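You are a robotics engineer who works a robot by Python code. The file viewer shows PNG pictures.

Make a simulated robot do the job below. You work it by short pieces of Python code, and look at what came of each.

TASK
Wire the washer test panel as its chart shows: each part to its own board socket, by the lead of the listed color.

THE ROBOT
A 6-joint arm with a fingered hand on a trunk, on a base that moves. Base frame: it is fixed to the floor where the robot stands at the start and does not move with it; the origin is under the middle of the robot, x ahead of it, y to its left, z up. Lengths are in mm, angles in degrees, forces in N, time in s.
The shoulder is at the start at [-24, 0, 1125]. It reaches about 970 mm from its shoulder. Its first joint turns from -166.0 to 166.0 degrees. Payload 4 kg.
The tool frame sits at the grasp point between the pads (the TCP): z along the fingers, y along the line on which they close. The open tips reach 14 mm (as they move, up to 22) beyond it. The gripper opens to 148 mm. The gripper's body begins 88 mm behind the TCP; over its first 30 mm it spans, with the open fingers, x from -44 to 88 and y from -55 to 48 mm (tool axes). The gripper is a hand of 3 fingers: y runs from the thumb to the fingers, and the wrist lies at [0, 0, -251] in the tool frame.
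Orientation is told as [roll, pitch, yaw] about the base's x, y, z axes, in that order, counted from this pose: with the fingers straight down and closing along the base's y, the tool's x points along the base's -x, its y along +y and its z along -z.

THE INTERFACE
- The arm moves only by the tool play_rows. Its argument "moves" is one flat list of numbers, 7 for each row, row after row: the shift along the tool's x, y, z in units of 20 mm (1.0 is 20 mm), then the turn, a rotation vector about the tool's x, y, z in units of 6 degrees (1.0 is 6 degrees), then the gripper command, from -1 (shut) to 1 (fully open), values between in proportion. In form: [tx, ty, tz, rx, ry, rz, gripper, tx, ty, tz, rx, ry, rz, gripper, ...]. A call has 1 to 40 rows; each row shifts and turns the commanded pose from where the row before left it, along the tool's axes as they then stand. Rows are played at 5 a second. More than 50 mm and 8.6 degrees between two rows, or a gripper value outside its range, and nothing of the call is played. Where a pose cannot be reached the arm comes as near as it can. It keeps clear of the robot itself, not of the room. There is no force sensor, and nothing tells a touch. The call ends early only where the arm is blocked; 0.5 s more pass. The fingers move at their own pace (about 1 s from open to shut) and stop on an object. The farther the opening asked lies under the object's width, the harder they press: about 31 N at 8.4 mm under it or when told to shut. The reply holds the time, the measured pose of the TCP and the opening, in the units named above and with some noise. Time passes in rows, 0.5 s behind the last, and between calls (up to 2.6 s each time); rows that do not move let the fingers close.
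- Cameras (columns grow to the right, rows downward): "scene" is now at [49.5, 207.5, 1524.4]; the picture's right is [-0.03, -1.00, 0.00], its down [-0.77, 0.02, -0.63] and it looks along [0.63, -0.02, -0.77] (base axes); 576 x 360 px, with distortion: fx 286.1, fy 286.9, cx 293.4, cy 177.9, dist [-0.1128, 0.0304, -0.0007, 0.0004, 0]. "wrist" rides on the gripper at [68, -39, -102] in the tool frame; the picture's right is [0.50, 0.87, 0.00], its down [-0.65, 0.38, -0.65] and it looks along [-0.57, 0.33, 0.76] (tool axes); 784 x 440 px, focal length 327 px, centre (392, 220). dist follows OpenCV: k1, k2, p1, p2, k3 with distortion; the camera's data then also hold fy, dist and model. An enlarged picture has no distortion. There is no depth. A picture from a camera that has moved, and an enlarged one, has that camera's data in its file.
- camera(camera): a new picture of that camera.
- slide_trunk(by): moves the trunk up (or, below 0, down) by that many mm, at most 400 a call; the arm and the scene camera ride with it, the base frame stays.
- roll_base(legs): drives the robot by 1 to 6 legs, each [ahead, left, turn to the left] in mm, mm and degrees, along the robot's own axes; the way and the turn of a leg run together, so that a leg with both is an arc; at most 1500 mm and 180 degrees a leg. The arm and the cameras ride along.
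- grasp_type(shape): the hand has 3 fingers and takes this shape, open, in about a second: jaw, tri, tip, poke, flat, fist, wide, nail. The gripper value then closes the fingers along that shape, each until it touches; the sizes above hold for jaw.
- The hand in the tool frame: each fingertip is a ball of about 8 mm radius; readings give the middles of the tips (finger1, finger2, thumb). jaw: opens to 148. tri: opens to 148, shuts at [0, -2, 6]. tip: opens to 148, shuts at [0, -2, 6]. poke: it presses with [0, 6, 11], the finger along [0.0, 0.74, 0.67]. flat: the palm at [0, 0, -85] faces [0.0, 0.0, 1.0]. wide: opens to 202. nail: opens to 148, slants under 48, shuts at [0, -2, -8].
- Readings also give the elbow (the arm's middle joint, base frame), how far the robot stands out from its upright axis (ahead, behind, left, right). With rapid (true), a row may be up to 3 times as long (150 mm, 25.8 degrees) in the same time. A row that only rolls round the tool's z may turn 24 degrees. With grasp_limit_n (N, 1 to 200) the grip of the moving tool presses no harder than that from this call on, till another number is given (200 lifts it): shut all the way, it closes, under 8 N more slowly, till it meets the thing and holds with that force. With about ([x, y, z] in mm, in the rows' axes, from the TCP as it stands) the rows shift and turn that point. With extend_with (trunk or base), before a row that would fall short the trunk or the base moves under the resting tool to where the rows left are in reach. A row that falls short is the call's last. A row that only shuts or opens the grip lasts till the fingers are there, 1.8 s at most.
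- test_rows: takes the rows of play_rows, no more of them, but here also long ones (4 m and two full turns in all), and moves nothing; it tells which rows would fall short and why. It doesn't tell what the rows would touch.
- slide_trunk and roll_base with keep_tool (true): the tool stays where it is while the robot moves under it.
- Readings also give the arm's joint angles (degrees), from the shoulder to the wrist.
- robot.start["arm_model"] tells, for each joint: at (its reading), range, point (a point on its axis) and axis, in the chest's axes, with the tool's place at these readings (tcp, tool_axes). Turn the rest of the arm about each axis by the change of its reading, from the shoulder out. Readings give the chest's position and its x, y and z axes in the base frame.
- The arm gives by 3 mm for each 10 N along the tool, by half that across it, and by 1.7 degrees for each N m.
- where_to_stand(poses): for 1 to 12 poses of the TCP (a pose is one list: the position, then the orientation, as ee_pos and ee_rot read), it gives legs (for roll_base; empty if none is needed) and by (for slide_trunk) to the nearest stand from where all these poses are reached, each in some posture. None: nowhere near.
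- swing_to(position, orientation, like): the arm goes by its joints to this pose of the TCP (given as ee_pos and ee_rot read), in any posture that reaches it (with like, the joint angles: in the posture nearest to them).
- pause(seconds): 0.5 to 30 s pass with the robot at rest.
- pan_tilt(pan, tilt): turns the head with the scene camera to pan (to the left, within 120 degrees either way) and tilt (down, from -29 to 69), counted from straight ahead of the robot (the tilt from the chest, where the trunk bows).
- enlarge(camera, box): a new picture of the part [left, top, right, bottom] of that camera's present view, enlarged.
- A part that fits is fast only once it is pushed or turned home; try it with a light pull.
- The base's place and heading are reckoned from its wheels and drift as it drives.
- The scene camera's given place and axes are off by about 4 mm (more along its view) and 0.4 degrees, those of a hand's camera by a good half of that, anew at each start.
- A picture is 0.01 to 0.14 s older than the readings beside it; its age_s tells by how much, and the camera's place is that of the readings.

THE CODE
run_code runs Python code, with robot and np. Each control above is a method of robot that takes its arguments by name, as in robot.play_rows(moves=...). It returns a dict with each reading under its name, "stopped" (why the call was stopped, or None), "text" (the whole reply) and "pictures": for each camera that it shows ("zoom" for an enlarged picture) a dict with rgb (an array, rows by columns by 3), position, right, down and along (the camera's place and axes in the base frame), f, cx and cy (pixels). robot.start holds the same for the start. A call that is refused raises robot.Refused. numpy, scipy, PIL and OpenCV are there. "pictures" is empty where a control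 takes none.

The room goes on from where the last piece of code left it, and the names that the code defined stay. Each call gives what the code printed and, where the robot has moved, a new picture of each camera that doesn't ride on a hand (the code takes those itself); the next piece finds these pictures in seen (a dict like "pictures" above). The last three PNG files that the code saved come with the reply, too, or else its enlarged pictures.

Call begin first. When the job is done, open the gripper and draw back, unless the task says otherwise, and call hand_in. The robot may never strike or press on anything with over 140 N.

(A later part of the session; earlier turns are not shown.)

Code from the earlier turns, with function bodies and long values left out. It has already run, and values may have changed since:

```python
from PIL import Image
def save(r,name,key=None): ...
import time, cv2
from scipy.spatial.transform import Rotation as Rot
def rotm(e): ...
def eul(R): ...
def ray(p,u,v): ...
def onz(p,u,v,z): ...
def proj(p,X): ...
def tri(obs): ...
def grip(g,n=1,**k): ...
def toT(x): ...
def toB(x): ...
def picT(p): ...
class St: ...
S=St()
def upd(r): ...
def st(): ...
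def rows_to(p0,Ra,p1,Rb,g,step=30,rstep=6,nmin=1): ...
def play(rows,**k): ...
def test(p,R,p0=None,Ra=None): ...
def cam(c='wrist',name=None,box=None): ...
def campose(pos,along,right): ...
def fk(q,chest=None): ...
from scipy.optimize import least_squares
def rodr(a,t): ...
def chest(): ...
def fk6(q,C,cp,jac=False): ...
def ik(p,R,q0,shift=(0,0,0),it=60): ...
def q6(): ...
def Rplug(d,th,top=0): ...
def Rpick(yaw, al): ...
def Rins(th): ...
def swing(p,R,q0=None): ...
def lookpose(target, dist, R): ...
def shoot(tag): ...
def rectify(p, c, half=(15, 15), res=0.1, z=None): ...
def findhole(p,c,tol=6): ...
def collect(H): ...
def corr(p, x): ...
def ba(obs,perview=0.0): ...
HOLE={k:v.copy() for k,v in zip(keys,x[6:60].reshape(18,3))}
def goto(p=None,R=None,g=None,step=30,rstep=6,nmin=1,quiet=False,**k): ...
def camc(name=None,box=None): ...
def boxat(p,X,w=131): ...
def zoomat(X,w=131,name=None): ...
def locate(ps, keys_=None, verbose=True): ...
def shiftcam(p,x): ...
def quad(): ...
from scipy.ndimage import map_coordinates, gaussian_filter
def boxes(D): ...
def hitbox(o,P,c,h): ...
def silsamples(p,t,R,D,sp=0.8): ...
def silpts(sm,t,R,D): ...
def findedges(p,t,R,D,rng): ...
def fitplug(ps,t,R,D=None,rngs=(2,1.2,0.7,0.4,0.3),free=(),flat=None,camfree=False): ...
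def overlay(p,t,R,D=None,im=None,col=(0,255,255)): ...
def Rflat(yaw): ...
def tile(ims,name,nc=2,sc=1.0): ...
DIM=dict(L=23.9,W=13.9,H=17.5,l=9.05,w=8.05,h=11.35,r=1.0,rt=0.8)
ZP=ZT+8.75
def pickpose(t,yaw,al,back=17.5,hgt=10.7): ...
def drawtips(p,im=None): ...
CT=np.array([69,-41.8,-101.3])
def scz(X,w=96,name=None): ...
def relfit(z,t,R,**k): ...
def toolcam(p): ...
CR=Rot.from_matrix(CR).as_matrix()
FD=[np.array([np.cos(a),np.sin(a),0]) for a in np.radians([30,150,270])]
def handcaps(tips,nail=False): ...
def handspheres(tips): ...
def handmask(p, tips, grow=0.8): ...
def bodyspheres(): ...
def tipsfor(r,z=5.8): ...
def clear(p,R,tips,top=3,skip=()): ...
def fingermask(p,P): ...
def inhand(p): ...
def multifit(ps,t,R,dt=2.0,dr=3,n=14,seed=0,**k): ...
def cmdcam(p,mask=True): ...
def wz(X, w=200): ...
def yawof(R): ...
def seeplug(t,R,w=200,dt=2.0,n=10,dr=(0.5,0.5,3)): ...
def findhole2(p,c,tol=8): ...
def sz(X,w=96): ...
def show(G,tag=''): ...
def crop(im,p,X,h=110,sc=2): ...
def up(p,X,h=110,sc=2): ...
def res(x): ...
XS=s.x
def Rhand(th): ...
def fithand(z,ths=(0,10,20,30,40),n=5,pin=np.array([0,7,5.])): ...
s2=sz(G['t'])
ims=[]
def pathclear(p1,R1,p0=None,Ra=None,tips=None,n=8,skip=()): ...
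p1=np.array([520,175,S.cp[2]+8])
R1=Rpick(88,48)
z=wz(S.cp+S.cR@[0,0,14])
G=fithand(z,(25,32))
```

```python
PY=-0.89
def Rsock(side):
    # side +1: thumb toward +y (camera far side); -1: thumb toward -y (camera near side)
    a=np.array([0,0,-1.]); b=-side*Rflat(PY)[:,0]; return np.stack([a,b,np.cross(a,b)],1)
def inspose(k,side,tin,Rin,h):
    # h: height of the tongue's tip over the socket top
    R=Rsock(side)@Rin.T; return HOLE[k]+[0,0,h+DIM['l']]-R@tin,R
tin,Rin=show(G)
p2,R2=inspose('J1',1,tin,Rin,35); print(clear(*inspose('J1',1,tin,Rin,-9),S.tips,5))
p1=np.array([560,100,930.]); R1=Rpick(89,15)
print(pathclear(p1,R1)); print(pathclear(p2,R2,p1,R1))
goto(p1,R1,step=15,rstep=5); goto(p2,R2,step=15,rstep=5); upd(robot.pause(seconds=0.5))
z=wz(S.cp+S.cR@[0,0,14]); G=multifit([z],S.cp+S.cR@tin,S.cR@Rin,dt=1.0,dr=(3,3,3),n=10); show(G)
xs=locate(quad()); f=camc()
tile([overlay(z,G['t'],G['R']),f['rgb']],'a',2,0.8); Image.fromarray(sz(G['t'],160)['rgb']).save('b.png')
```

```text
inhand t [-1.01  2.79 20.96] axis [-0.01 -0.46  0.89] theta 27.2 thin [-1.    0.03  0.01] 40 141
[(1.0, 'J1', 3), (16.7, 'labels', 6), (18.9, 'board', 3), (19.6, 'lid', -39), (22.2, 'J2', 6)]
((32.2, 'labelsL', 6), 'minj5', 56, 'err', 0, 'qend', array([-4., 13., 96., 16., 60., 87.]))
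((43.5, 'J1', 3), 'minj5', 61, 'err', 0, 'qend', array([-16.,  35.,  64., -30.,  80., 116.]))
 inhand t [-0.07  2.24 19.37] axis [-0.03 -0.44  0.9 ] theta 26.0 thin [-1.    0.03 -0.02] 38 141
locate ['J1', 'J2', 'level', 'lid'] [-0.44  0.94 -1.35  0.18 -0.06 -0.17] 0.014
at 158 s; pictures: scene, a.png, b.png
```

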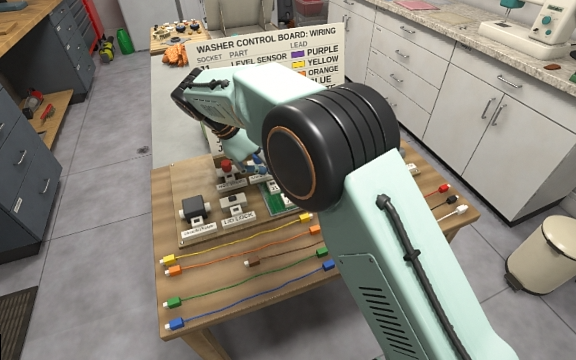

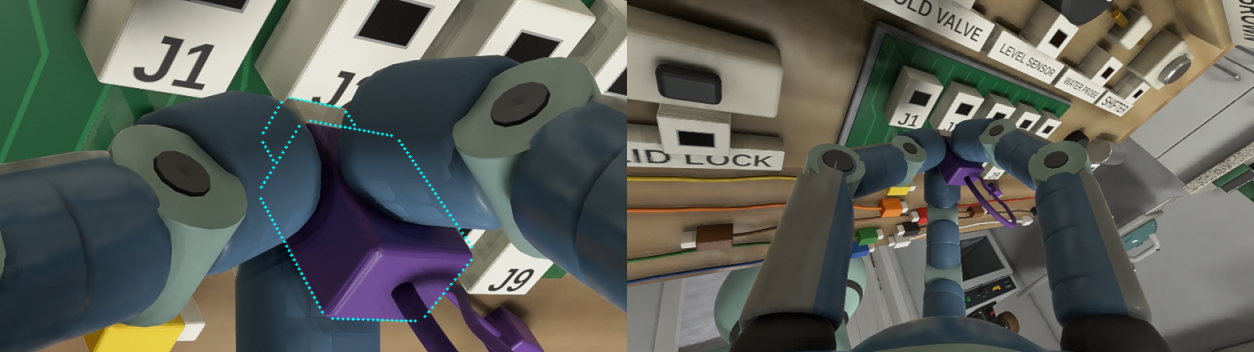

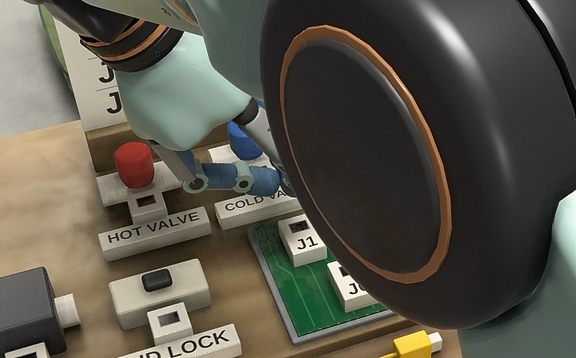

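```python
def silsamples(p,t,R,D,sp=0.6,crease=True):
    o=R.T@(p['position']-t); out=[]; bs=boxes(D)
    for bi,(c,h,r) in enumerate(bs):
        oc,oh,_=bs[1-bi]
        for ax in range(3):
            i,j=[k for k in range(3) if k!=ax]
            for si in (-1,1):
                for sj in (-1,1):
                    vi=si*(o[i]-c[i])>h[i]; vj=sj*(o[j]-c[j])>h[j]
                    if not(vi or vj) or (vi and vj and not crease): continue
                    n=int(2*(h[ax]-r-.3)/sp); u=np.zeros((n,3)); u[:,ax]=np.linspace(-1,1,n)*(h[ax]-r-.3)/(h[ax]-r); u[:,i]=si; u[:,j]=sj
                    P=c+u*(h-r); e=np.zeros(3); e[ax]=1; nn=np.cross(P-o,e); nn/=np.linalg.norm(nn,axis=1)[:,None]
                    nn*=np.where(nn[:,i]*si+nn[:,j]*sj<0,-1,1)[:,None]; off=nn.copy()
                    if vi and vj: off=np.zeros((n,3)); off[:,i]=si*.707; off[:,j]=sj*.707
                    ok=~hitbox(o,P+off*r,oc,oh)
                    if bi==1: ok&=P[:,0]>0.5
                    out.append(np.c_[np.full(n,bi),u,off,nn,np.full(n,0.15 if vi and vj else 1)][ok])
    if True:  # where the tongue meets the body's face is not used
        pass
    return np.vstack(out)
def findedges(p,t,R,D,rng):
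    sm=silsamples(p,t,R,D); P=silpts(sm,t,R,D); uv=proj(p,P); n=proj(p,P+sm[:,7:10]@R.T*0.5)-uv; sc=np.linalg.norm(n,axis=1)*2; n/=np.linalg.norm(n,axis=1)[:,None]
    if 'sm' not in p:
        a=np.sqrt(p['rgb'].astype(float))*16; p['sm']=gaussian_filter(a,(1,1,0)); sg=max(1,0.3*sc.mean()); p['sm2']=gaussian_filter(a,(sg,sg,0))*sg
    K=int(rng*sc.mean())+2; s=np.arange(-K-1,K+2,1.0); tg=np.stack([-n[:,1],n[:,0]],1); cr=sm[:,10]<1
    prof=np.zeros((len(sm),len(s),3))
    for o in (-2,0,2):
        xy=uv[:,None]+n[:,None]*s[None,:,None]+tg[:,None]*o-0.5
        for sel,key in ((~cr,'sm'),(cr,'sm2')):
            if sel.any(): prof[sel]+=np.stack([map_coordinates(p[key][...,c],[xy[sel,:,1],xy[sel,:,0]],order=1,mode='nearest') for c in range(3)],-1)/3
    d=(prof[:,2:]-prof[:,:-2])/2; dm=d.mean(-1,keepdims=True); G=np.sqrt((dm[...,0])**2+3*((d-dm)**2).sum(-1)); s=s[1:-1]
    h,w=p['rgb'].shape[:2]; inside=(uv[:,0]>3)&(uv[:,0]<w-3)&(uv[:,1]>3)&(uv[:,1]<h-3)
    Wt=np.minimum(G,12+0.2*G)*np.exp(-0.5*(s/(0.8*K))**2); Wt[:,0]=Wt[:,-1]=0
    pk=(G>=np.roll(G,1,1))&(G>=np.roll(G,-1,1)); k=(Wt*pk).argmax(1); has=(Wt*pk).max(1)>0; k=np.clip(k,1,len(s)-2); ii=np.arange(len(k))
    a,b,c=G[ii,k-1],G[ii,k],G[ii,k+1]; off=np.clip((a-c)/(2*(a-2*b+c)-1e-9),-1,1)
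    ok=inside&has&(b>1.5)&~fingermask(p,P)
    return sm[ok],(uv+n*(s[k]+off)[:,None])[ok],n[ok],sc[ok],(np.minimum(b,8)/8*sm[:,10])[ok]
def fitplug(ps,t,R,D=None,rngs=(2,1.2,0.7,0.4,0.3),prior=None):
    D=D or DIM
    for rng in rngs:
        E=[findedges(p,t,R,D,rng) for p in ps]
        A=[];b=[];w=[]
        for p,(sm,e,n,sc,ww) in zip(ps,E):
            P=silpts(sm,t,R,D); N=sm[:,7:10]@R.T
            A.append(np.c_[N,np.cross(P-t,N)*np.pi/180]); b.append(((e-proj(p,P))*n).sum(1)/sc); w.append(ww*p.get('wt',1))
        A=np.vstack(A);b=np.concatenate(b);w=np.concatenate(w); x_=np.zeros(6); c=max(0.06,rng*0.2); Pm=np.diag([0.02]*3+[0.005]*3)**2; rhs0=np.zeros(6); P2=np.zeros((6,6))
        if prior is not None:
            Rp_,Wm=prior; ev=Rot.from_matrix(Rp_@R.T).as_rotvec(degrees=True); P2[3:,3:]=Wm; rhs0[3:]=Wm@ev
        for it in range(8):
            r_=b-A@x_; W_=w/(1+(r_/c)**2) if it else w/(1+(r_/(2*c))**2); Hs=A.T@(A*W_[:,None])+Pm+P2; x_=np.linalg.solve(Hs,A.T@(W_*b)+rhs0)
        t=t+x_[:3]; R=Rot.from_rotvec(x_[3:],degrees=True).as_matrix()@R
    r_=b-A@x_
    return dict(t=t,R=R,D=D,inl=round(float((w/(1+(r_/0.07)**2)).sum()),1),tot=round(float(w.sum())),sd=np.sqrt(np.diag(np.linalg.inv(Hs)))*0.08,E=E)
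def overlay(p,t,R,D=None,im=None,col=(0,255,255)):
    D=D or DIM; im=p['rgb'].copy() if im is None else im; sm=silsamples(p,t,R,D,1.0); P=silpts(sm,t,R,D); hid=fingermask(p,P)
    for (u,v),h in zip(proj(p,P),hid): cv2.circle(im,(int(round((u-.5)*8)),int(round((v-.5)*8))),6 if h else 11,(255,255,0) if h else col,-1,cv2.LINE_AA,3)
    return im
def multifit(ps,t,R,dt=2.0,dr=3,n=14,seed=0,**k):
    rg=np.random.default_rng(seed); out=[]
    for i in range(n):
        t1=t+(rg.normal(size=3)*dt if i else 0); R1=Rot.from_rotvec(rg.normal(size=3)*np.array(dr)*(i>0),degrees=True).as_matrix()@R
        try: out.append(fitplug(ps,t1,R1,rngs=(2,1.3,0.8,0.5,0.35,0.3),**k))
        except Exception as e: err=e
    if not out: raise err
    out.sort(key=lambda F:-F['inl']); return out[0]
for i in range(3):
    z=wz(S.cp+S.cR@[0,2,10],140); tt=time.time(); G=multifit([z],S.cp+S.cR@tin,S.cR@Rin,dt=1.0,dr=(3,3,3),n=12,seed=i); show(G); print(G['sd'],time.time()-tt)
tile([overlay(z,G['t'],G['R']),camc(None,[400,170,560,260])['rgb']],'a',2)
```

```text
inhand t [-0.22  2.46 19.71] axis [-0.02 -0.43  0.9 ] theta 25.8 thin [-1.    0.03 -0.01] 50.5 63
[0.24 0.44 0.27 0.28 0.32 0.42] 2.930234909057617
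 inhand t [-0.21  2.44 19.69] axis [-0.02 -0.43  0.9 ] theta 25.8 thin [-1.    0.03 -0.01] 50.4 63
[0.24 0.44 0.27 0.28 0.32 0.42] 2.7928600311279297
 inhand t [-0.22  2.46 19.71] axis [-0.02 -0.43  0.9 ] theta 25.8 thin [-1.    0.03 -0.01] 50.5 63
[0.24 0.44 0.27 0.28 0.32 0.42] 2.370082378387451
at 158 s; pictures: a.png
```

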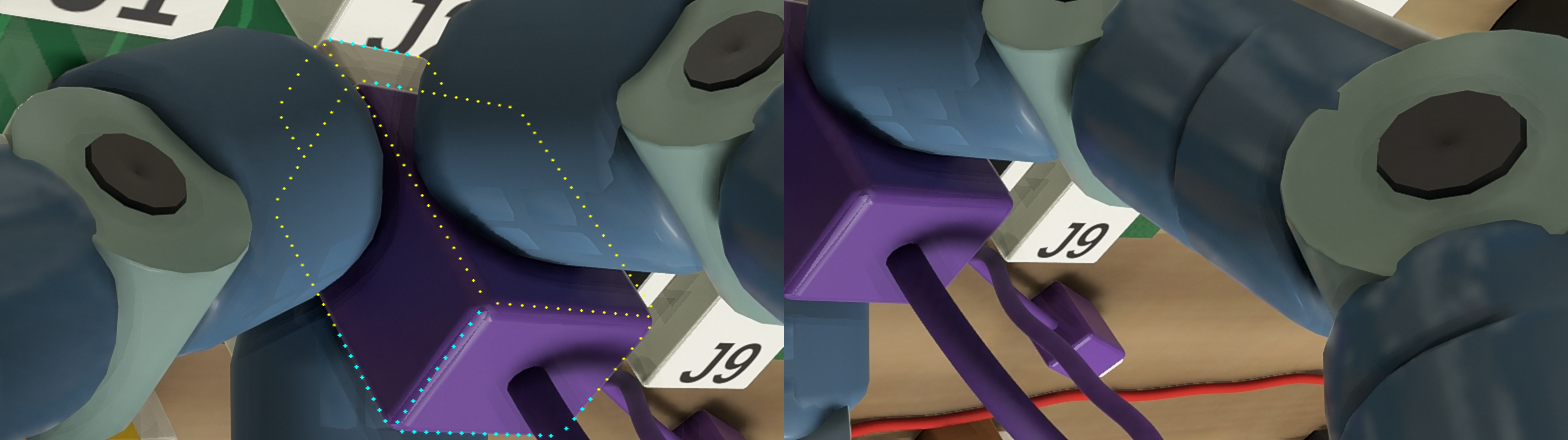

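```python
ft=toolcam(camc()); nrm=np.array([.5,-.866,0])
for uv in [(485,154),(563,194),(462,164),(537,199)]:
    for off in (9,11):
        o,d=ray(ft,*uv); X=o+d*(off-o@nrm)/(d@nrm); print(uv,off,round(X@FD[0],1),round(X[2],1),end=' | ')
    print()
for uv in [(322.6,169.8),(227.8,191),(338.5,175.7),(248.5,195.7)]:
    for off in (9,11):
        o,d=ray(ft,*uv); X=o+d*(off-o[0])/d[0]; print(uv,off,round(-X[1],1),round(X[2],1),end=' | ')
    print()
zt=toolcam(camc(None,[262,110,522,256])); m=handmask(zt,S.tips,0); im=zt['rgb'].copy(); im[cv2.morphologyEx(m,cv2.MORPH_GRADIENT,np.ones((2,2)))>0]=(255,255,0); tile([im],'a',1); print(S.tips)
```

```text
(485, 154) 9 38.4 -6.1 | (485, 154) 11 38.4 -9.2 | 
(563, 194) 9 51.3 -37.0 | (563, 194) 11 50.9 -39.1 | 
(462, 164) 9 30.4 -5.7 | (462, 164) 11 30.7 -8.8 | 
(537, 199) 9 45.6 -35.2 | (537, 199) 11 45.4 -37.4 | 
(322.6, 169.8) 9 33.0 -11.2 | (322.6, 169.8) 11 33.3 -14.2 | 
(227.8, 191) 9 53.1 -36.8 | (227.8, 191) 11 52.7 -39.0 | 
(338.5, 175.7) 9 27.5 -10.5 | (338.5, 175.7) 11 28.0 -13.5 | 
(248.5, 195.7) 9 48.5 -35.6 | (248.5, 195.7) 11 48.3 -37.8 | 
[[ 11.5   6.2   5.4]
 [-11.6   6.    4.7]
 [ -0.2  -8.3   4.4]]
at 158 s; pictures: a.png
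```

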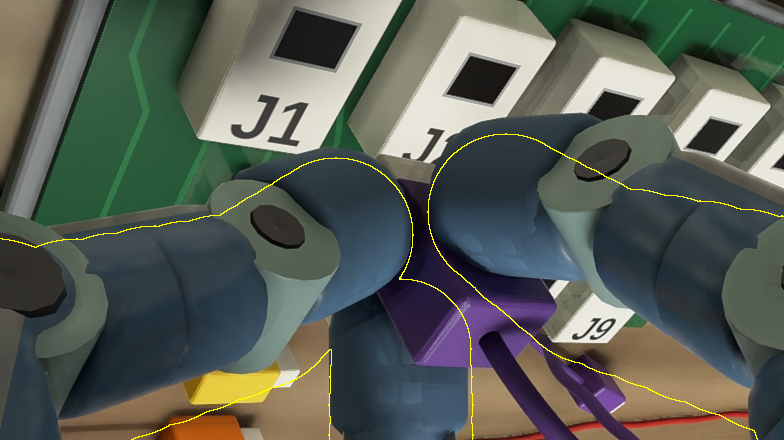

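```python
def handcaps(tips,nail=False):
    caps=[]
    for i,(d,tp) in enumerate(zip(FD,tips)):
        r=tp@d; side=tp-d*r; side[2]=0; dz=np.array([0,0,1.]); z0=tp[2]-5.8
        c=d*(r+2.2)+dz*(7.3+z0)+side
        a=(d*(r+12.5)+dz*(-11.5+z0) if i==2 else d*(r+16.5)+dz*(-6+z0))+side
        k=d*(min(r*0.72+(37.3 if i==2 else 35),r*0.45+43.5))+dz*(-36.5+z0*.5-max(0,r-22)*0.24); b=d*39+dz*-88
        caps+=[(c,a,10.2),(a,k,9.5),(k,b,11.5)]
    return caps
def fingermask(p,P):
    if p.get('mask') is None: return np.zeros(len(P),bool)
    sp=p['mask']; o=p['position']; d=P-o; L=np.linalg.norm(d,axis=1); d=d/L[:,None]
    c=sp[:,:3]-o; al=d@c.T; pe2=np.maximum((c**2).sum(1)[None]-al**2,0); rr=np.where(sp[:,3]>10,sp[:,3]+0.2,sp[:,3]-1.5)[None]
    return ((pe2<rr**2)&(al-np.sqrt(np.maximum(rr**2-pe2,0))<L[:,None]-1)).any(1)
_fe=findedges
def findedges(p,t,R,D,rng):
    sm,e,n,sc,w=_fe(p,t,R,D,rng)
    if p.get('mask') is None or len(sm)==0: return sm,e,n,sc,w
    xy=e-n*sc[:,None]*0.45-0.5; c=np.stack([map_coordinates(p['sm'][...,k],[xy[:,1],xy[:,0]],order=1,mode='nearest') for k in range(3)],-1)**2+1
    rb=c[:,0]/c[:,2]; gb=c[:,1]/c[:,2]; ok=~((rb>0.33)&(rb<0.76)&(gb>0.62)&(gb<0.93)&(gb>rb+0.1))
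    return sm[ok],e[ok],n[ok],sc[ok],w[ok]
def measure(k,side,n=4,verbose=True,dt=0.7):
    # plug pose in the hand, and the tongue's error against the hole, both from the wrist camera
    global tin,Rin
    z=wz(S.cp+S.cR@(tin-Rin[:,0]*9),140); G=multifit([z],S.cp+S.cR@tin,S.cR@Rin,dt=dt,dr=(2,2,2),n=n)
    tin=S.cR.T@(G['t']-S.cp); Rin=S.cR.T@G['R']
    ps=quad(); xs=locate(ps,verbose=verbose); c=shiftcam(ps[0],xs if xs is not None else np.zeros(6))
    Rt=np.stack([c['right'],c['down'],c['along']],1)@CR.T; pt=c['position']-Rt@CT
    tip=pt+Rt@(tin+Rin[:,0]*DIM['l']); e=tip-HOLE[k]; ea=Rot.from_matrix(Rt@Rin@Rsock(side).T).as_rotvec(degrees=True)
    if verbose: print(' in',tin,'th',round(np.degrees(np.arccos(Rin[2,0])),1),'q',G['inl'],G['tot'],'sd',G['sd'][:3],'| tip err',e,'rot err',ea,'| bias',pt-S.cp)
    return dict(e=e,ea=ea,im=overlay(z,G['t'],G['R']),pt=pt,Rt=Rt,G=G,z=z,ok=xs is not None)
def correct(M,h,step=6,rot=True,off=(0,0)):
    tipc=S.cp+S.cR@(tin+Rin[:,0]*DIM['l']); R=Rot.from_rotvec(-M['ea']*rot,degrees=True).as_matrix()@S.cR
    goto(tipc-M['e']+[off[0],off[1],h]-R@(tin+Rin[:,0]*DIM['l']),R,step=step)
M=measure('J1',1,n=10); correct(M,10); M=measure('J1',1); correct(M,3); M=measure('J1',1)
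tile([M['im'],camc(None,[262,90,522,236])['rgb']],'a',2)
```

```text
locate ['J1', 'J2', 'level', 'lid'] [-0.43  0.94 -1.35  0.18 -0.06 -0.17] 0.014
 in [-0.67  3.19 20.71] th 25.2 q 54.2 74 sd [0.14 0.27 0.16] | tip err [ 0.4   1.04 36.57] rot err [-2.24  0.18  0.13] | bias [0.06 1.69 1.13]
locate ['J8', 'level', 'water'] [-0.05  0.39 -0.97  0.02 -0.04 -0.05] 0.005
 in [-1.5   3.98 22.22] th 24.8 q 58.1 72 sd [0.15 0.3  0.19] | tip err [-0.78 -2.61  8.07] rot err [-0.79 -1.1   0.56] | bias [-0.1   0.67  0.14]
locate ['J8', 'level', 'water'] [ 0.59  0.57 -0.65 -0.02 -0.01  0.02] 0.009
 in [-0.63  3.14 20.76] th 24.9 q 55.6 75 sd [0.14 0.25 0.17] | tip err [0.76 1.91 3.29] rot err [ 0.33  0.92 -0.55] | bias [-0.11  1.13 -0.48]
at 160 s; pictures: scene, a.png
```

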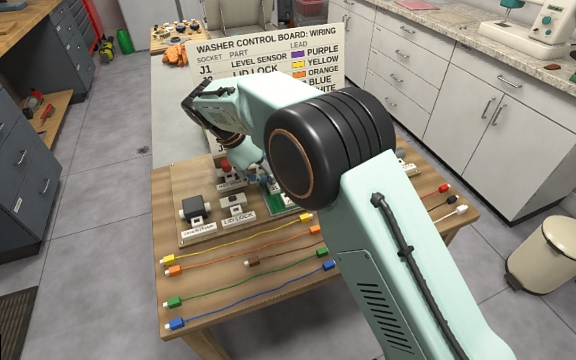

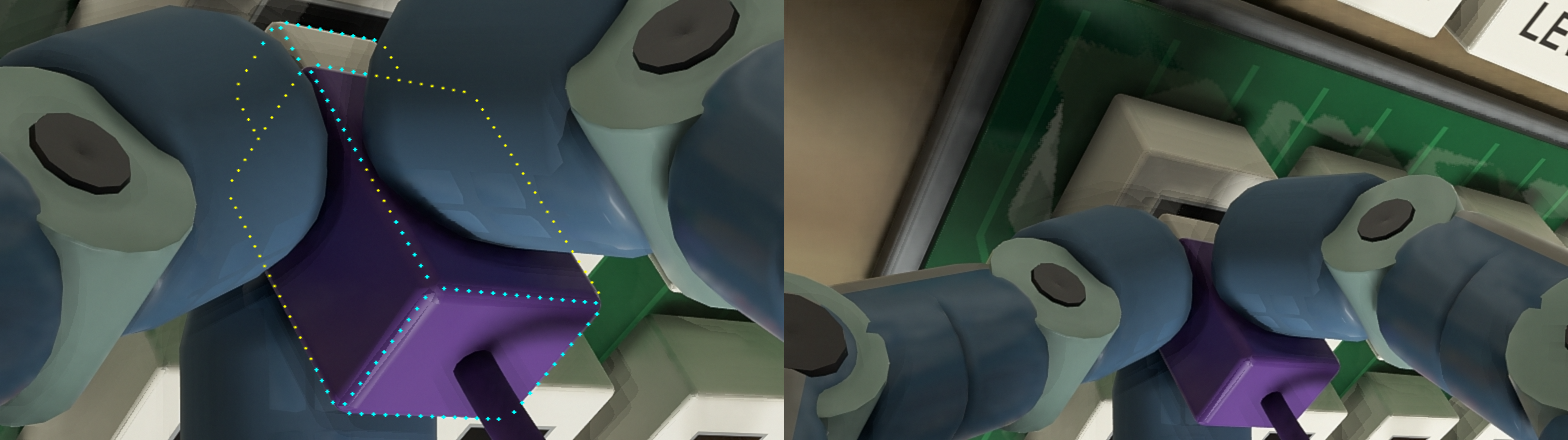

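```python
def wristmask(tips):
    P=[]
    for ci,(a,b,r) in enumerate(handcaps(tips)):
        if ci//3==1: continue
        n=int(np.linalg.norm(b-a)/5)+2; P+=[np.r_[a+(b-a)*s,r] for s in np.linspace(0,1,n)]
    return np.array(P)
def cmdcam(p,mask=True):
    q=dict(p); q.pop('sm',None); q['position']=p['cp']+p['cR']@CT; q['right'],q['down'],q['along']=(p['cR']@CR).T
    sp=wristmask(p['tips']); sp[:,:3]=sp[:,:3]@p['cR'].T+p['cp']; q['mask']=sp if mask else None; return q
def scenelocate(near,verbose=True,nmax=7):
    f=corr(cam('scene'),XS); ob=[]
    for k in sorted(HOLE,key=lambda k:np.linalg.norm(HOLE[k]-near)):
        c=HOLE[k]; u,v=proj(f,c); l=int(u-48);t_=int(v-30); p=corr(cam('scene',None,[l,t_,l+96,t_+60]),XS); b=findhole2(p,c,5)
        if b is not None: ob.append((k,p,proj(p,b[0])))
        if len(ob)>=nmax: break
    def res(x):
        out=[]
        for k,p,uv in ob: out+=list((proj(shiftcam(p,x),HOLE[k])-uv)/p['f']*np.linalg.norm(HOLE[k]-p['position'])/0.1)
        return np.r_[out,x[:3]/1.0,x[3:]/0.15]
    s=least_squares(res,np.zeros(6),loss='soft_l1')
    if verbose: print('scene',[o[0] for o in ob],s.x,round(float(np.std(s.fun[:-6])*0.1),3) if ob else None)
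    return s.x if ob else None
def stereo(n=6):
    global tin,Rin
    ps=quad(); xs=locate(ps); c=shiftcam(ps[0],xs if xs is not None else np.zeros(6))
    Rt=np.stack([c['right'],c['down'],c['along']],1)@CR.T; pt=c['position']-Rt@CT
    z=wz(S.cp+S.cR@(tin-Rin[:,0]*9),140); z['cp']=pt; z['cR']=Rt; z=cmdcam(z)
    G1=multifit([z],pt+Rt@tin,Rt@Rin,dt=0.7,dr=(2,2,2),n=n)
    x2=scenelocate(pt); s=shiftcam(sz(G1['t']),x2); s=up(s,G1['t']-G1['R'][:,0]*6,73,3); sp=handspheres(S.tips); sp[:,:3]=sp[:,:3]@Rt.T+pt; s['mask']=sp; s['wt']=0.5
    G2=multifit([z,s],G1['t'],G1['R'],dt=0.7,dr=(1,1,1),n=n)
    for G in (G1,G2): print('  in',Rt.T@(G['t']-pt),'axis',Rt.T@G['R'][:,0]*100,'thin',Rt.T@G['R'][:,1]*100,G['inl'],G['tot'],G['sd'][:3])
    tin=Rt.T@(G2['t']-pt); Rin=Rt.T@G2['R']
    return [overlay(z,G2['t'],G2['R']),overlay(s,G2['t'],G2['R'])]
goto(S.cp+[0,0,30],step=10)
z=wz(S.cp+S.cR@[0,2,10],140); G=multifit([z],S.cp+S.cR@tin,S.cR@Rin,dt=1.0,dr=(3,3,3),n=8); show(G)
p1=np.array([600,30,905.]); R1=Rpick(100,30); print(pathclear(p1,R1)); goto(p1,R1,step=15,rstep=5); upd(robot.pause(seconds=0.5))
tile(stereo(),'a',2)
```

```text
inhand t [-0.26  2.45 19.81] axis [-0.02 -0.43  0.9 ] theta 25.5 thin [-1.    0.02 -0.02] 64.2 91
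((33.7, 'J6', 6), 'minj5', 68, 'err', 0, 'qend', array([10., 26., 82., 31., 74., 57.]))
locate ['J1', 'J2', 'J4'] [-0.06 -1.04 -0.3  -0.03  0.   -0.06] 0.009
scene ['J7', 'J8', 'lid', 'cold', 'J9', 'J5', 'hot'] [-0.33  0.5   0.34 -0.02  0.01 -0.01] 0.042
  in [-0.65  2.93 20.64] axis [ -1.23 -42.22  90.65] thin [-99.98   2.1   -0.39] 69.2 86 [0.11 0.04 0.24]
  in [-0.24  2.47 19.85] axis [ -2.26 -42.59  90.45] thin [-99.97   1.55  -1.79] 83.5 138 [0.02 0.02 0.04]
at 165 s; pictures: scene, a.png
```

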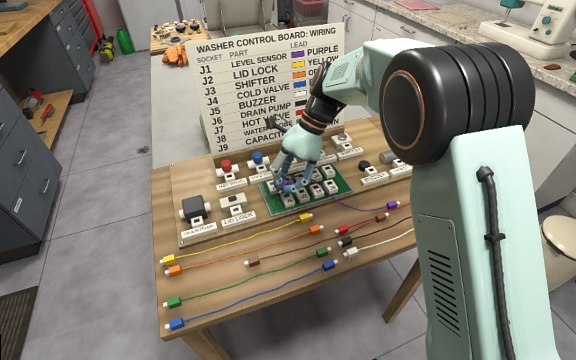

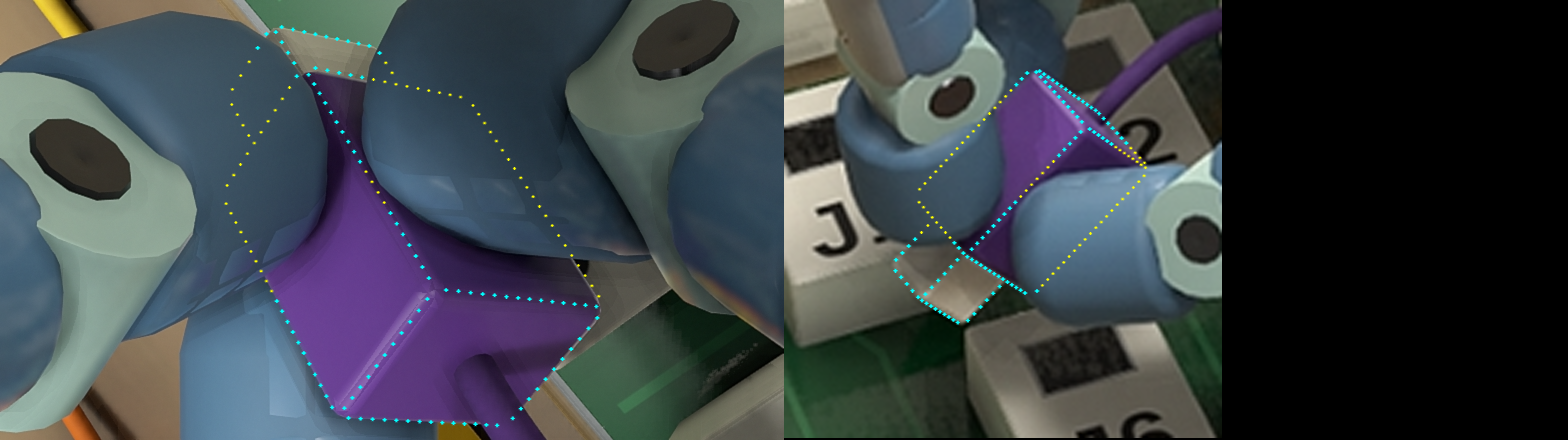

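```python
def fitplug(ps,t,R,D=None,rngs=(2,1.2,0.7,0.4,0.3),prior=None):
    D=D or DIM
    for rng in rngs:
        E=[findedges(p,t,R,D,rng) for p in ps]
        A=[];b=[];w=[]
        for p,(sm,e,n,sc,ww) in zip(ps,E):
            P=silpts(sm,t,R,D); N=sm[:,7:10]@R.T
            A.append(np.c_[N,np.cross(P-t,N)*np.pi/180]); b.append(((e-proj(p,P))*n).sum(1)/sc); w.append(ww*p.get('wt',1))
        A=np.vstack(A);b=np.concatenate(b);w=np.concatenate(w); x_=np.zeros(6); c=max(0.06,rng*0.2); Pm=np.diag([0.02]*3+[0.005]*3)**2; rhs0=np.zeros(6); P2=np.zeros((6,6))
        if prior is not None:
            tp_,Rp_,Wt,Wr=prior; P2[:3,:3]=Wt; P2[3:,3:]=Wr; rhs0=P2@np.r_[tp_-t,Rot.from_matrix(Rp_@R.T).as_rotvec(degrees=True)]
        for it in range(8):
            r_=b-A@x_; W_=w/(1+(r_/c)**2) if it else w/(1+(r_/(2*c))**2); Hs=A.T@(A*W_[:,None])+Pm+P2; x_=np.linalg.solve(Hs,A.T@(W_*b)+rhs0)
        t=t+x_[:3]; R=Rot.from_rotvec(x_[3:],degrees=True).as_matrix()@R
    r_=b-A@x_
    return dict(t=t,R=R,D=D,inl=round(float((w/(1+(r_/0.07)**2)).sum()),1),tot=round(float(w.sum())),sd=np.sqrt(np.diag(np.linalg.inv(Hs)))*0.08,E=E)
def handpose(verbose=True):
    ps=quad(); xs=locate(ps,verbose=verbose); c=shiftcam(ps[0],xs if xs is not None else np.zeros(6))
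    Rt=np.stack([c['right'],c['down'],c['along']],1)@CR.T; return c['position']-Rt@CT,Rt,xs is not None
def measure(k,side,n=3,verbose=True,dt=0.5,lock=True,keep=True):
    global tin,Rin
    z=wz(S.cp+S.cR@(tin-Rin[:,0]*9),140); t0=S.cp+S.cR@tin; los=t0-z['position']; los/=np.linalg.norm(los)
    G=multifit([z],t0,S.cR@Rin,dt=dt,dr=(1,1,1),n=n,prior=(t0,S.cR@Rin,np.outer(los,los)*(10 if lock else 0.01),np.eye(3)*(0.1 if lock else 0.001)))
    t1=S.cR.T@(G['t']-S.cp); R1=S.cR.T@G['R']; sl=t1-tin
    if keep: tin,Rin=t1,R1
    pt,Rt,ok=handpose(verbose)
    tip=pt+Rt@(t1+R1[:,0]*DIM['l']); e=tip-HOLE[k]; ea=Rot.from_matrix(Rt@R1@Rsock(side).T).as_rotvec(degrees=True)
    if verbose: print(' slip',sl,'th',round(np.degrees(np.arccos(R1[2,0])),1),'q',G['inl'],G['tot'],'| tip err',e,'rot err',ea,'| bias',pt-S.cp)
    return dict(e=e,ea=ea,im=overlay(z,G['t'],G['R']),pt=pt,Rt=Rt,G=G,z=z,ok=ok)
p2,R2=inspose('J1',1,tin,Rin,20); goto(p2,R2,step=15,rstep=5)
M=measure('J1',1); correct(M,6); M=measure('J1',1); correct(M,2); M=measure('J1',1)
if np.abs(M['e'][:2]).max()>0.25: correct(M,2,rot=False); M=measure('J1',1)
ims=[M['im']]
goto(S.cp+[0,0,-M['e'][2]-4],step=1.5); M=measure('J1',1,keep=False); ims.append(M['im']); print(S.tips.ravel())
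tile(ims,'a',2,0.8)
```

```text
locate ['J1', 'J8', 'J9', 'level', 'water', 'lid'] [ 0.73  1.3   0.63  0.    0.04 -0.05] 0.128
 slip [-0.01  0.01 -0.01] th 25.3 q 61.7 87 | tip err [ 0.73  1.15 20.21] rot err [-0.04  0.04  0.03] | bias [0.65 1.17 0.19]
locate ['J8', 'J9', 'level', 'water'] [-0.37  0.62 -0.3  -0.04 -0.12 -0.11] 0.021
 slip [-0.    0.01 -0.01] th 25.1 q 60.6 88 | tip err [-0.3 -0.5  5.7] rot err [-0.26  0.18  0.04] | bias [ 0.39  0.76 -0.15]
locate ['J8', 'J9', 'level', 'water'] [-0.14  1.15  0.36 -0.06 -0.03 -0.13] 0.022
 slip [ 0.    0.02 -0.01] th 25.1 q 64.4 90 | tip err [-0.37 -0.57  1.59] rot err [-0.36  0.25  0.06] | bias [ 0.11  0.35 -0.63]
locate ['J8', 'J9', 'level', 'water'] [-0.61 -0.32 -0.77 -0.07 -0.04 -0.01] 0.039
 slip [0.01 0.   0.  ] th 25.0 q 64.4 90 | tip err [-0.    0.45  2.67] rot err [-0.35  0.23  0.09] | bias [0.07 0.79 0.05]
locate ['J8', 'J9', 'level', 'water'] [ 0.22  0.69  0.23 -0.06 -0.02 -0.04] 0.014
 slip [-0.25  0.19 -0.21] th 24.8 q 58.9 88 | tip err [-0.52  0.7  -2.23] rot err [-0.69  0.83  0.04] | bias [-0.09  1.19  1.55]
[ 11.5   6.2   5.4 -11.6   6.    4.7  -0.2  -9.    4.2]
at 171 s; pictures: scene, a.png
```

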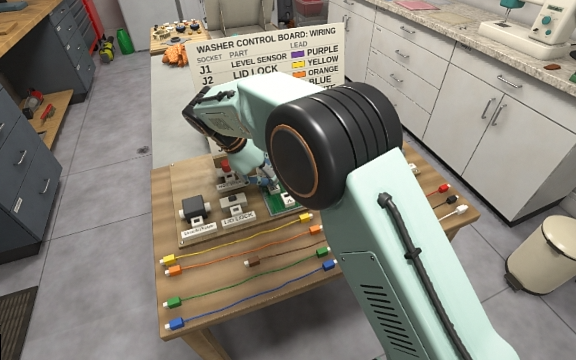

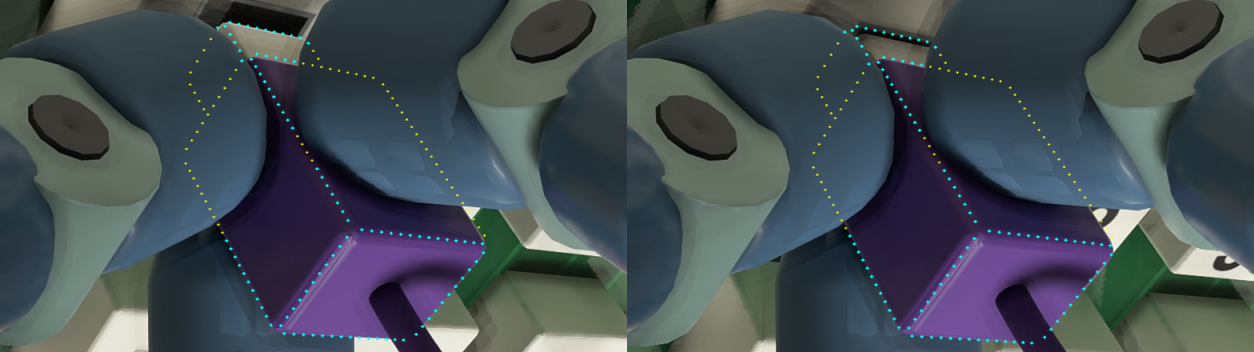

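```python
ims=[]
for dz in (3,3,3):
    goto(S.cp+[0,0,-dz],step=1.5,quiet=True); M=measure('J1',1,keep=False); ims.append(M['im']); print(S.tips.ravel(),S.log[-1][0])
    if M['pt'][2]-S.cp[2]>5: break
tile([ims[0],ims[-1]],'a',2,0.8)
```

```text
locate ['J8', 'J9', 'level', 'water', 'lid'] [-0.73  1.69  0.14 -0.02 -0.04 -0.05] 0.047
 slip [-0.48  0.64 -0.5 ] th 25.1 q 34.7 74 | tip err [-0.19  0.94 -3.96] rot err [-0.35  0.68  0.3 ] | bias [0.45 1.64 2.36]
[ 11.5   6.2   5.4 -11.6   6.    4.7   0.2  -8.1   4. ] [0.21 0.12 2.77]
locate ['level', 'lid'] [ 0.02  1.22 -0.88  0.05 -0.02 -0.07] 0.001
 slip [-0.29  0.78 -0.46] th 24.3 q 30.5 72 | tip err [-0.34  0.71 -5.31] rot err [-1.13 -0.25 -0.23] | bias [-0.06  1.7   3.98]
[ 11.5   6.2   5.4 -11.6   6.    4.7   0.2  -8.1   4. ] [ 0.77 -0.04  4.37]
locate ['level', 'lid'] [-0.07  0.16 -1.69  0.05 -0.01 -0.01] 0.001
 slip [-0.52  0.9  -0.63] th 24.8 q 29.3 70 | tip err [-0.45  0.78 -7.92] rot err [-0.7   0.05  0.1 ] | bias [0.12 1.73 4.16]
[ 11.5   6.2   5.4 -11.6   6.    4.7   0.2  -8.1   4. ] [0.42 0.04 2.87]
at 173 s; pictures: scene, a.png
```

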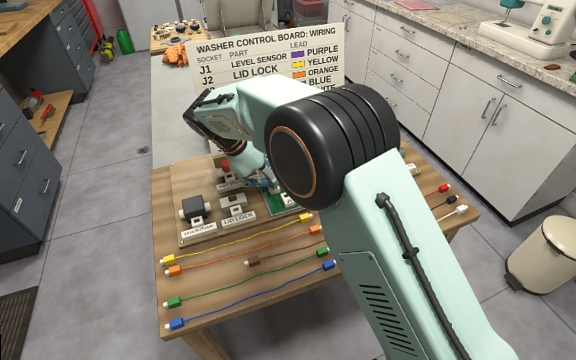

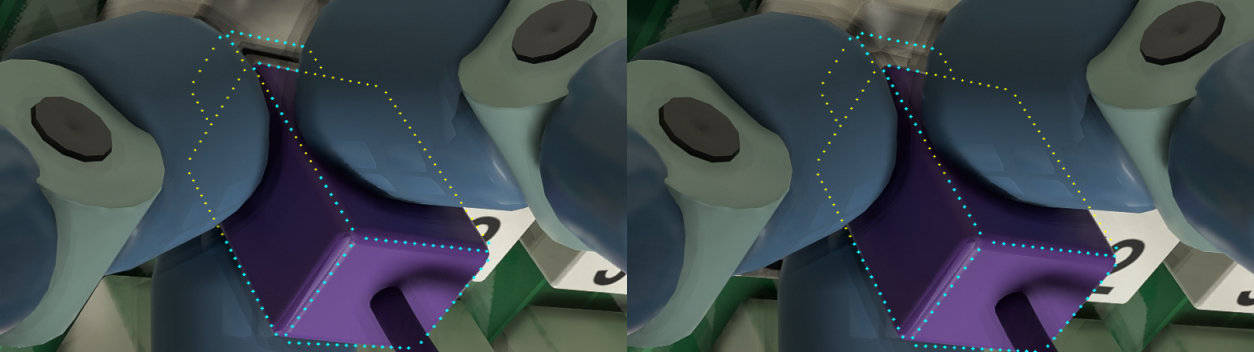

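```python
for dz in (2,2):
    goto(S.cp+[0,0,-dz],step=1.5,quiet=True); M=measure('J1',1,keep=False,lock=False); print(S.tips.ravel(),S.log[-1][0])
    if M['pt'][2]-S.cp[2]>7: break
tile([M['im'],camc(None,[262,90,522,236])['rgb']],'a',2,0.8)
```

```text
locate ['J8', 'level', 'water', 'lid'] [ 0.23  0.25  0.    0.   -0.11 -0.02] 0.025
 slip [-1.18  2.13 -0.24] th 20.4 q 47.1 65 | tip err [-1.22 -0.94 -8.81] rot err [-5.22  1.79 -1.45] | bias [0.32 1.98 5.08]
[ 11.    5.5   5.5 -11.6   6.    4.7   0.1  -7.8   2.8] [-0.04  1.12  3.77]
locate ['J8', 'level', 'water', 'lid'] [ 0.21  0.34  0.01  0.   -0.1  -0.01] 0.017
 slip [-1.2   2.5  -0.46] th 21.2 q 46.6 62 | tip err [-1.29 -0.82 -8.96] rot err [-4.4   1.78 -1.82] | bias [0.26 2.22 6.59]
[ 11.7   7.3   5.2 -11.3   7.4   4.6  -0.4  -6.6   3.2] [-0.1   1.34  5.27]
at 174 s; pictures: scene, a.png
```

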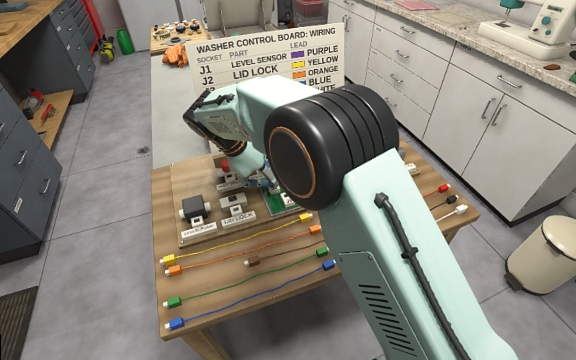

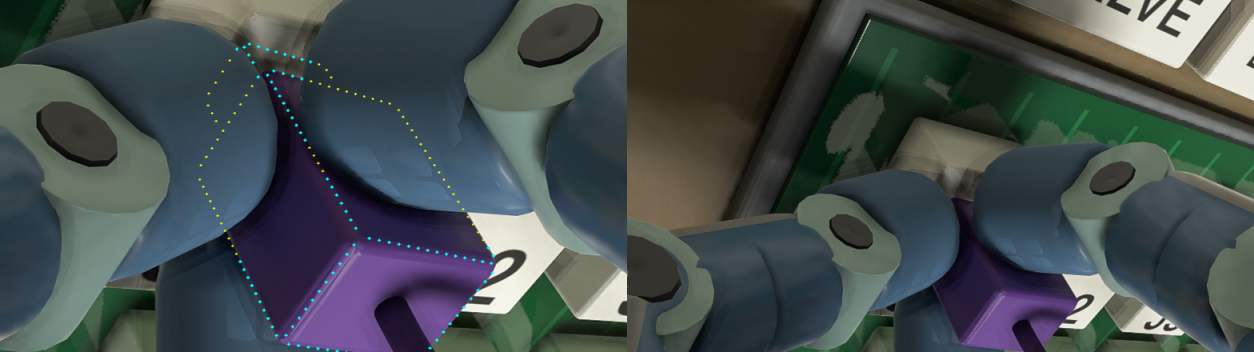

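```python
for dz in (6,1.5,1.5):
    goto(S.cp+[0,0,dz],step=1.5,quiet=True); M=measure('J1',1,keep=False,lock=False); print(S.tips.ravel(),S.log[-1][0])
goto(S.cp+[0,0,-3],step=1.5,quiet=True)
goto(g=-0.62); goto(S.cp-S.cR[:,2]*20,step=5)
pt,Rt,ok=handpose()
z=wz(HOLE['J1']+[0,0,8],160); z['cp']=pt; z['cR']=Rt; z=cmdcam(z)
G=multifit([z],HOLE['J1'],Rsock(1),dt=1,dr=(3,3,3),n=8); print(G['t']-HOLE['J1'],Rot.from_matrix(G['R']@Rsock(1).T).as_rotvec(degrees=True),G['inl'],G['tot'])
tile([z['rgb'],camc()['rgb']],'a',2)
```

```text
locate ['J8', 'J9', 'level', 'water', 'lid'] [ 0.2   0.34 -0.15  0.   -0.14 -0.02] 0.054
 slip [-1.1   1.91  0.05] th 21.7 q 50.3 72 | tip err [-1.27 -0.75 -8.98] rot err [-3.86  1.95 -1.68] | bias [0.21 1.86 1.3 ]
[ 11.9   6.3   4.8 -11.3   7.4   4.6   0.1  -8.6   3.1] [-0.12  0.91  0.07]
locate ['J8', 'J9', 'level', 'water', 'lid'] [-0.57  0.61  0.2  -0.02 -0.11 -0.03] 0.058
 slip [-0.83  1.49 -0.04] th 22.0 q 50.2 77 | tip err [-1.05 -0.4  -8.82] rot err [-3.5   2.27 -0.26] | bias [0.21 1.74 0.06]
[ 11.9   6.3   4.8 -11.3   7.4   4.6   0.1  -8.6   3.1] [0.43 0.19 0.67]
locate ['J8', 'J9', 'level', 'water', 'lid'] [-0.5   0.65  0.17 -0.03 -0.11 -0.04] 0.051
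 slip [-0.96  1.52  0.26] th 21.9 q 49.2 76 | tip err [-1.14 -0.6  -8.92] rot err [-3.57  2.04 -0.99] | bias [ 0.23  1.7  -1.28]
[ 11.9   6.3   4.8 -11.9   6.5   4.3  -0.6  -8.5   3.9] [ 0.42  0.04 -0.63]
locate ['J7', 'J9', 'level', 'water'] [-0.01  2.    0.09 -0.05 -0.06 -0.02] 0.016
[-0.74 -0.84 -0.58] [-3.41  0.38  0.07] 92.4 120
at 179 s; pictures: scene, a.png
```

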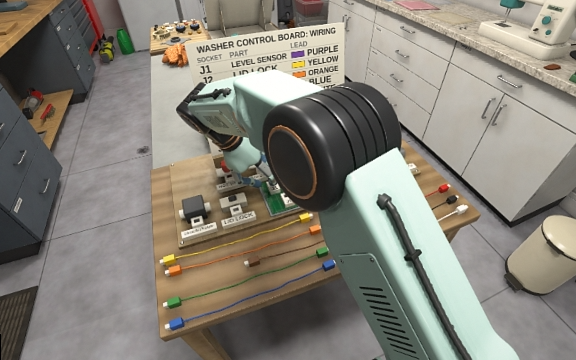

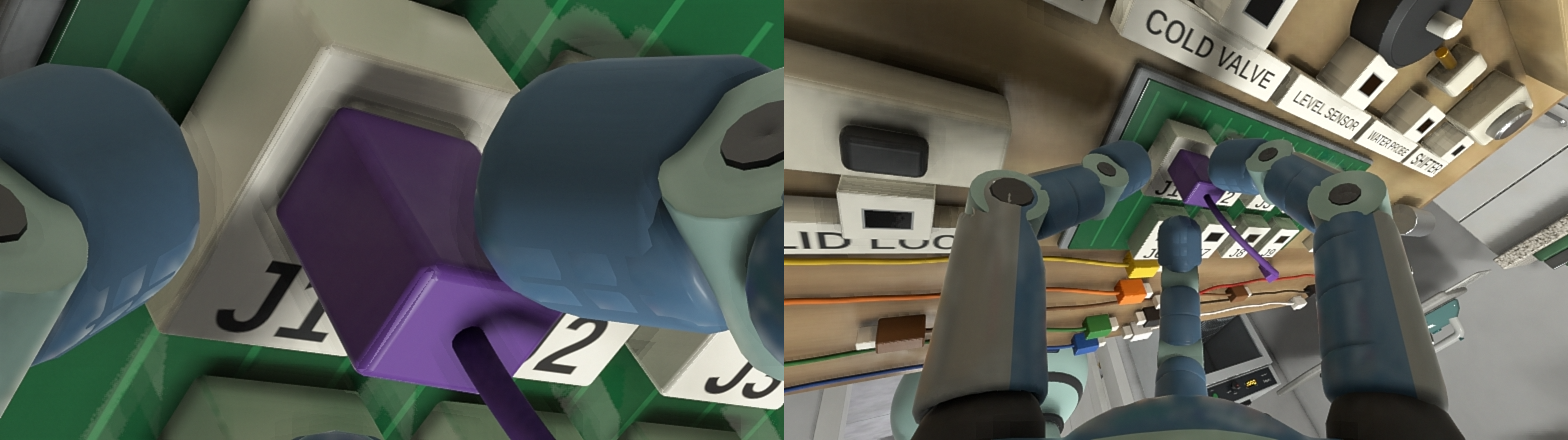

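```python
goto(S.cp-S.cR[:,2]*60,step=10)
p1=np.array([520,-120,1000.]); R1=Rpick(180,0); print(pathclear(p1,R1)); goto(S.cp+[-20,0,50]); goto(p1,R1,step=30,rstep=7)
z=sz(np.array([600,-50,850.]),170)
tile([z['rgb'],camc()['rgb']],'a',2)
```

```text
((72.7, 'J1', 7), 'minj5', 62, 'err', 0, 'qend', array([ 17.,   5.,  94.,   4.,  70., -18.]))
at 185 s; pictures: scene, a.png
```

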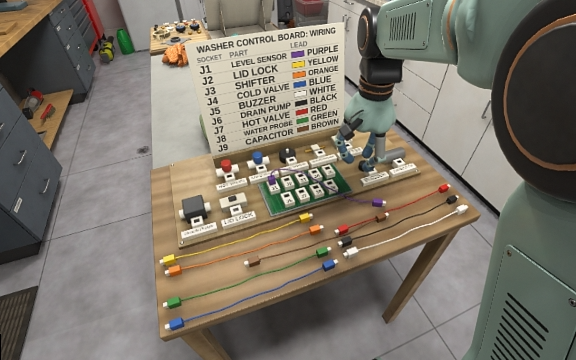

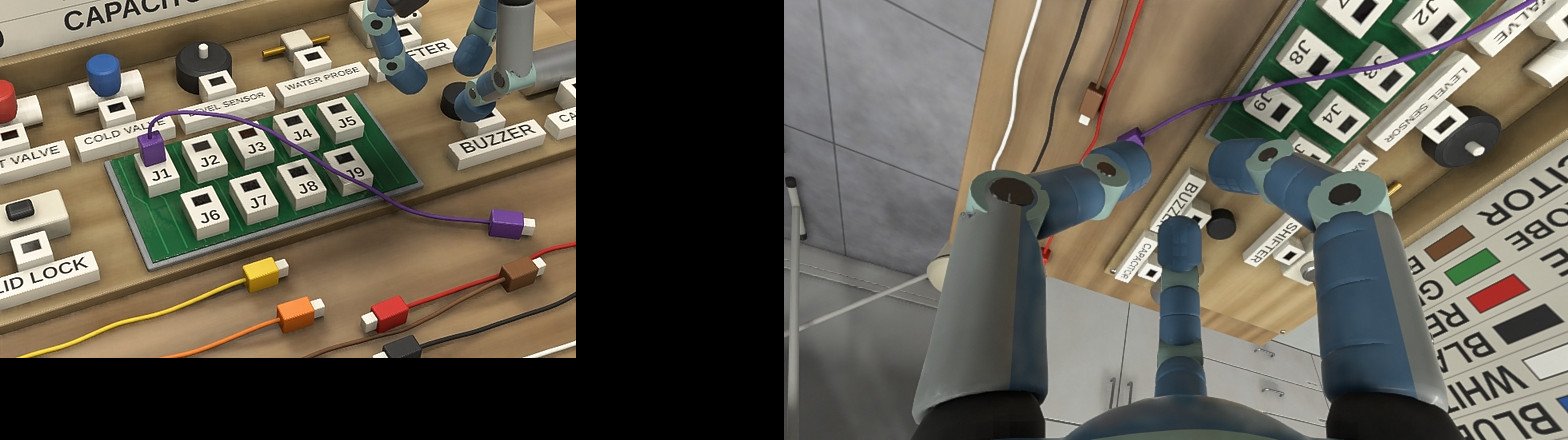

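```python
def ortho(x0=370,x1=640,y0=-420,y1=380,z=None,res=0.6,grid=50,name='a'):
    z=ZP if z is None else z; f=corr(cam('scene'),XS); c=np.array([(x0+x1)/2,(y0+y1)/2,z]); half=((x1-x0)/2,(y1-y0)/2)
    out,ok,xs,ys=rectify(f,c,half,res); cs=proj(f,np.array([[a,b,z] for a in (x0,x1) for b in (y0,y1)])); lo=np.maximum(cs.min(0)-4,0); hi=np.minimum(cs.max(0)+4,[576,360])
    for l in np.arange(lo[0],hi[0],130):
        for t_ in np.arange(lo[1],hi[1],78):
            l_=int(min(l,576-144)); t2=int(min(t_,360-90)); p=corr(cam('scene',None,[l_,t2,l_+144,t2+90]),XS); im,ok,_,_=rectify(p,c,half,res); ok=cv2.erode(ok.astype(np.uint8),np.ones((3,3)))>0; out[ok]=im[ok]
    for X in range(int(np.ceil(x0/grid))*grid,x1,grid):
        v=int((x1-X)/res); cv2.putText(out,str(X),(2,v+4),0,0.4,(255,255,0),1,cv2.LINE_AA)
        for Y in range(int(np.ceil(y0/grid))*grid,y1,grid): cv2.drawMarker(out,(int((y1-Y)/res),v),(255,255,0),0,5)
    for Y in range(int(np.ceil(y0/grid))*grid,y1,grid): cv2.putText(out,str(Y),(int((y1-Y)/res)-12,out.shape[0]-4),0,0.4,(255,255,0),1,cv2.LINE_AA)
    if name: Image.fromarray(out).save(name+'.png')
    return out
ortho();
```

```text
at 185 s; pictures: a.png
```

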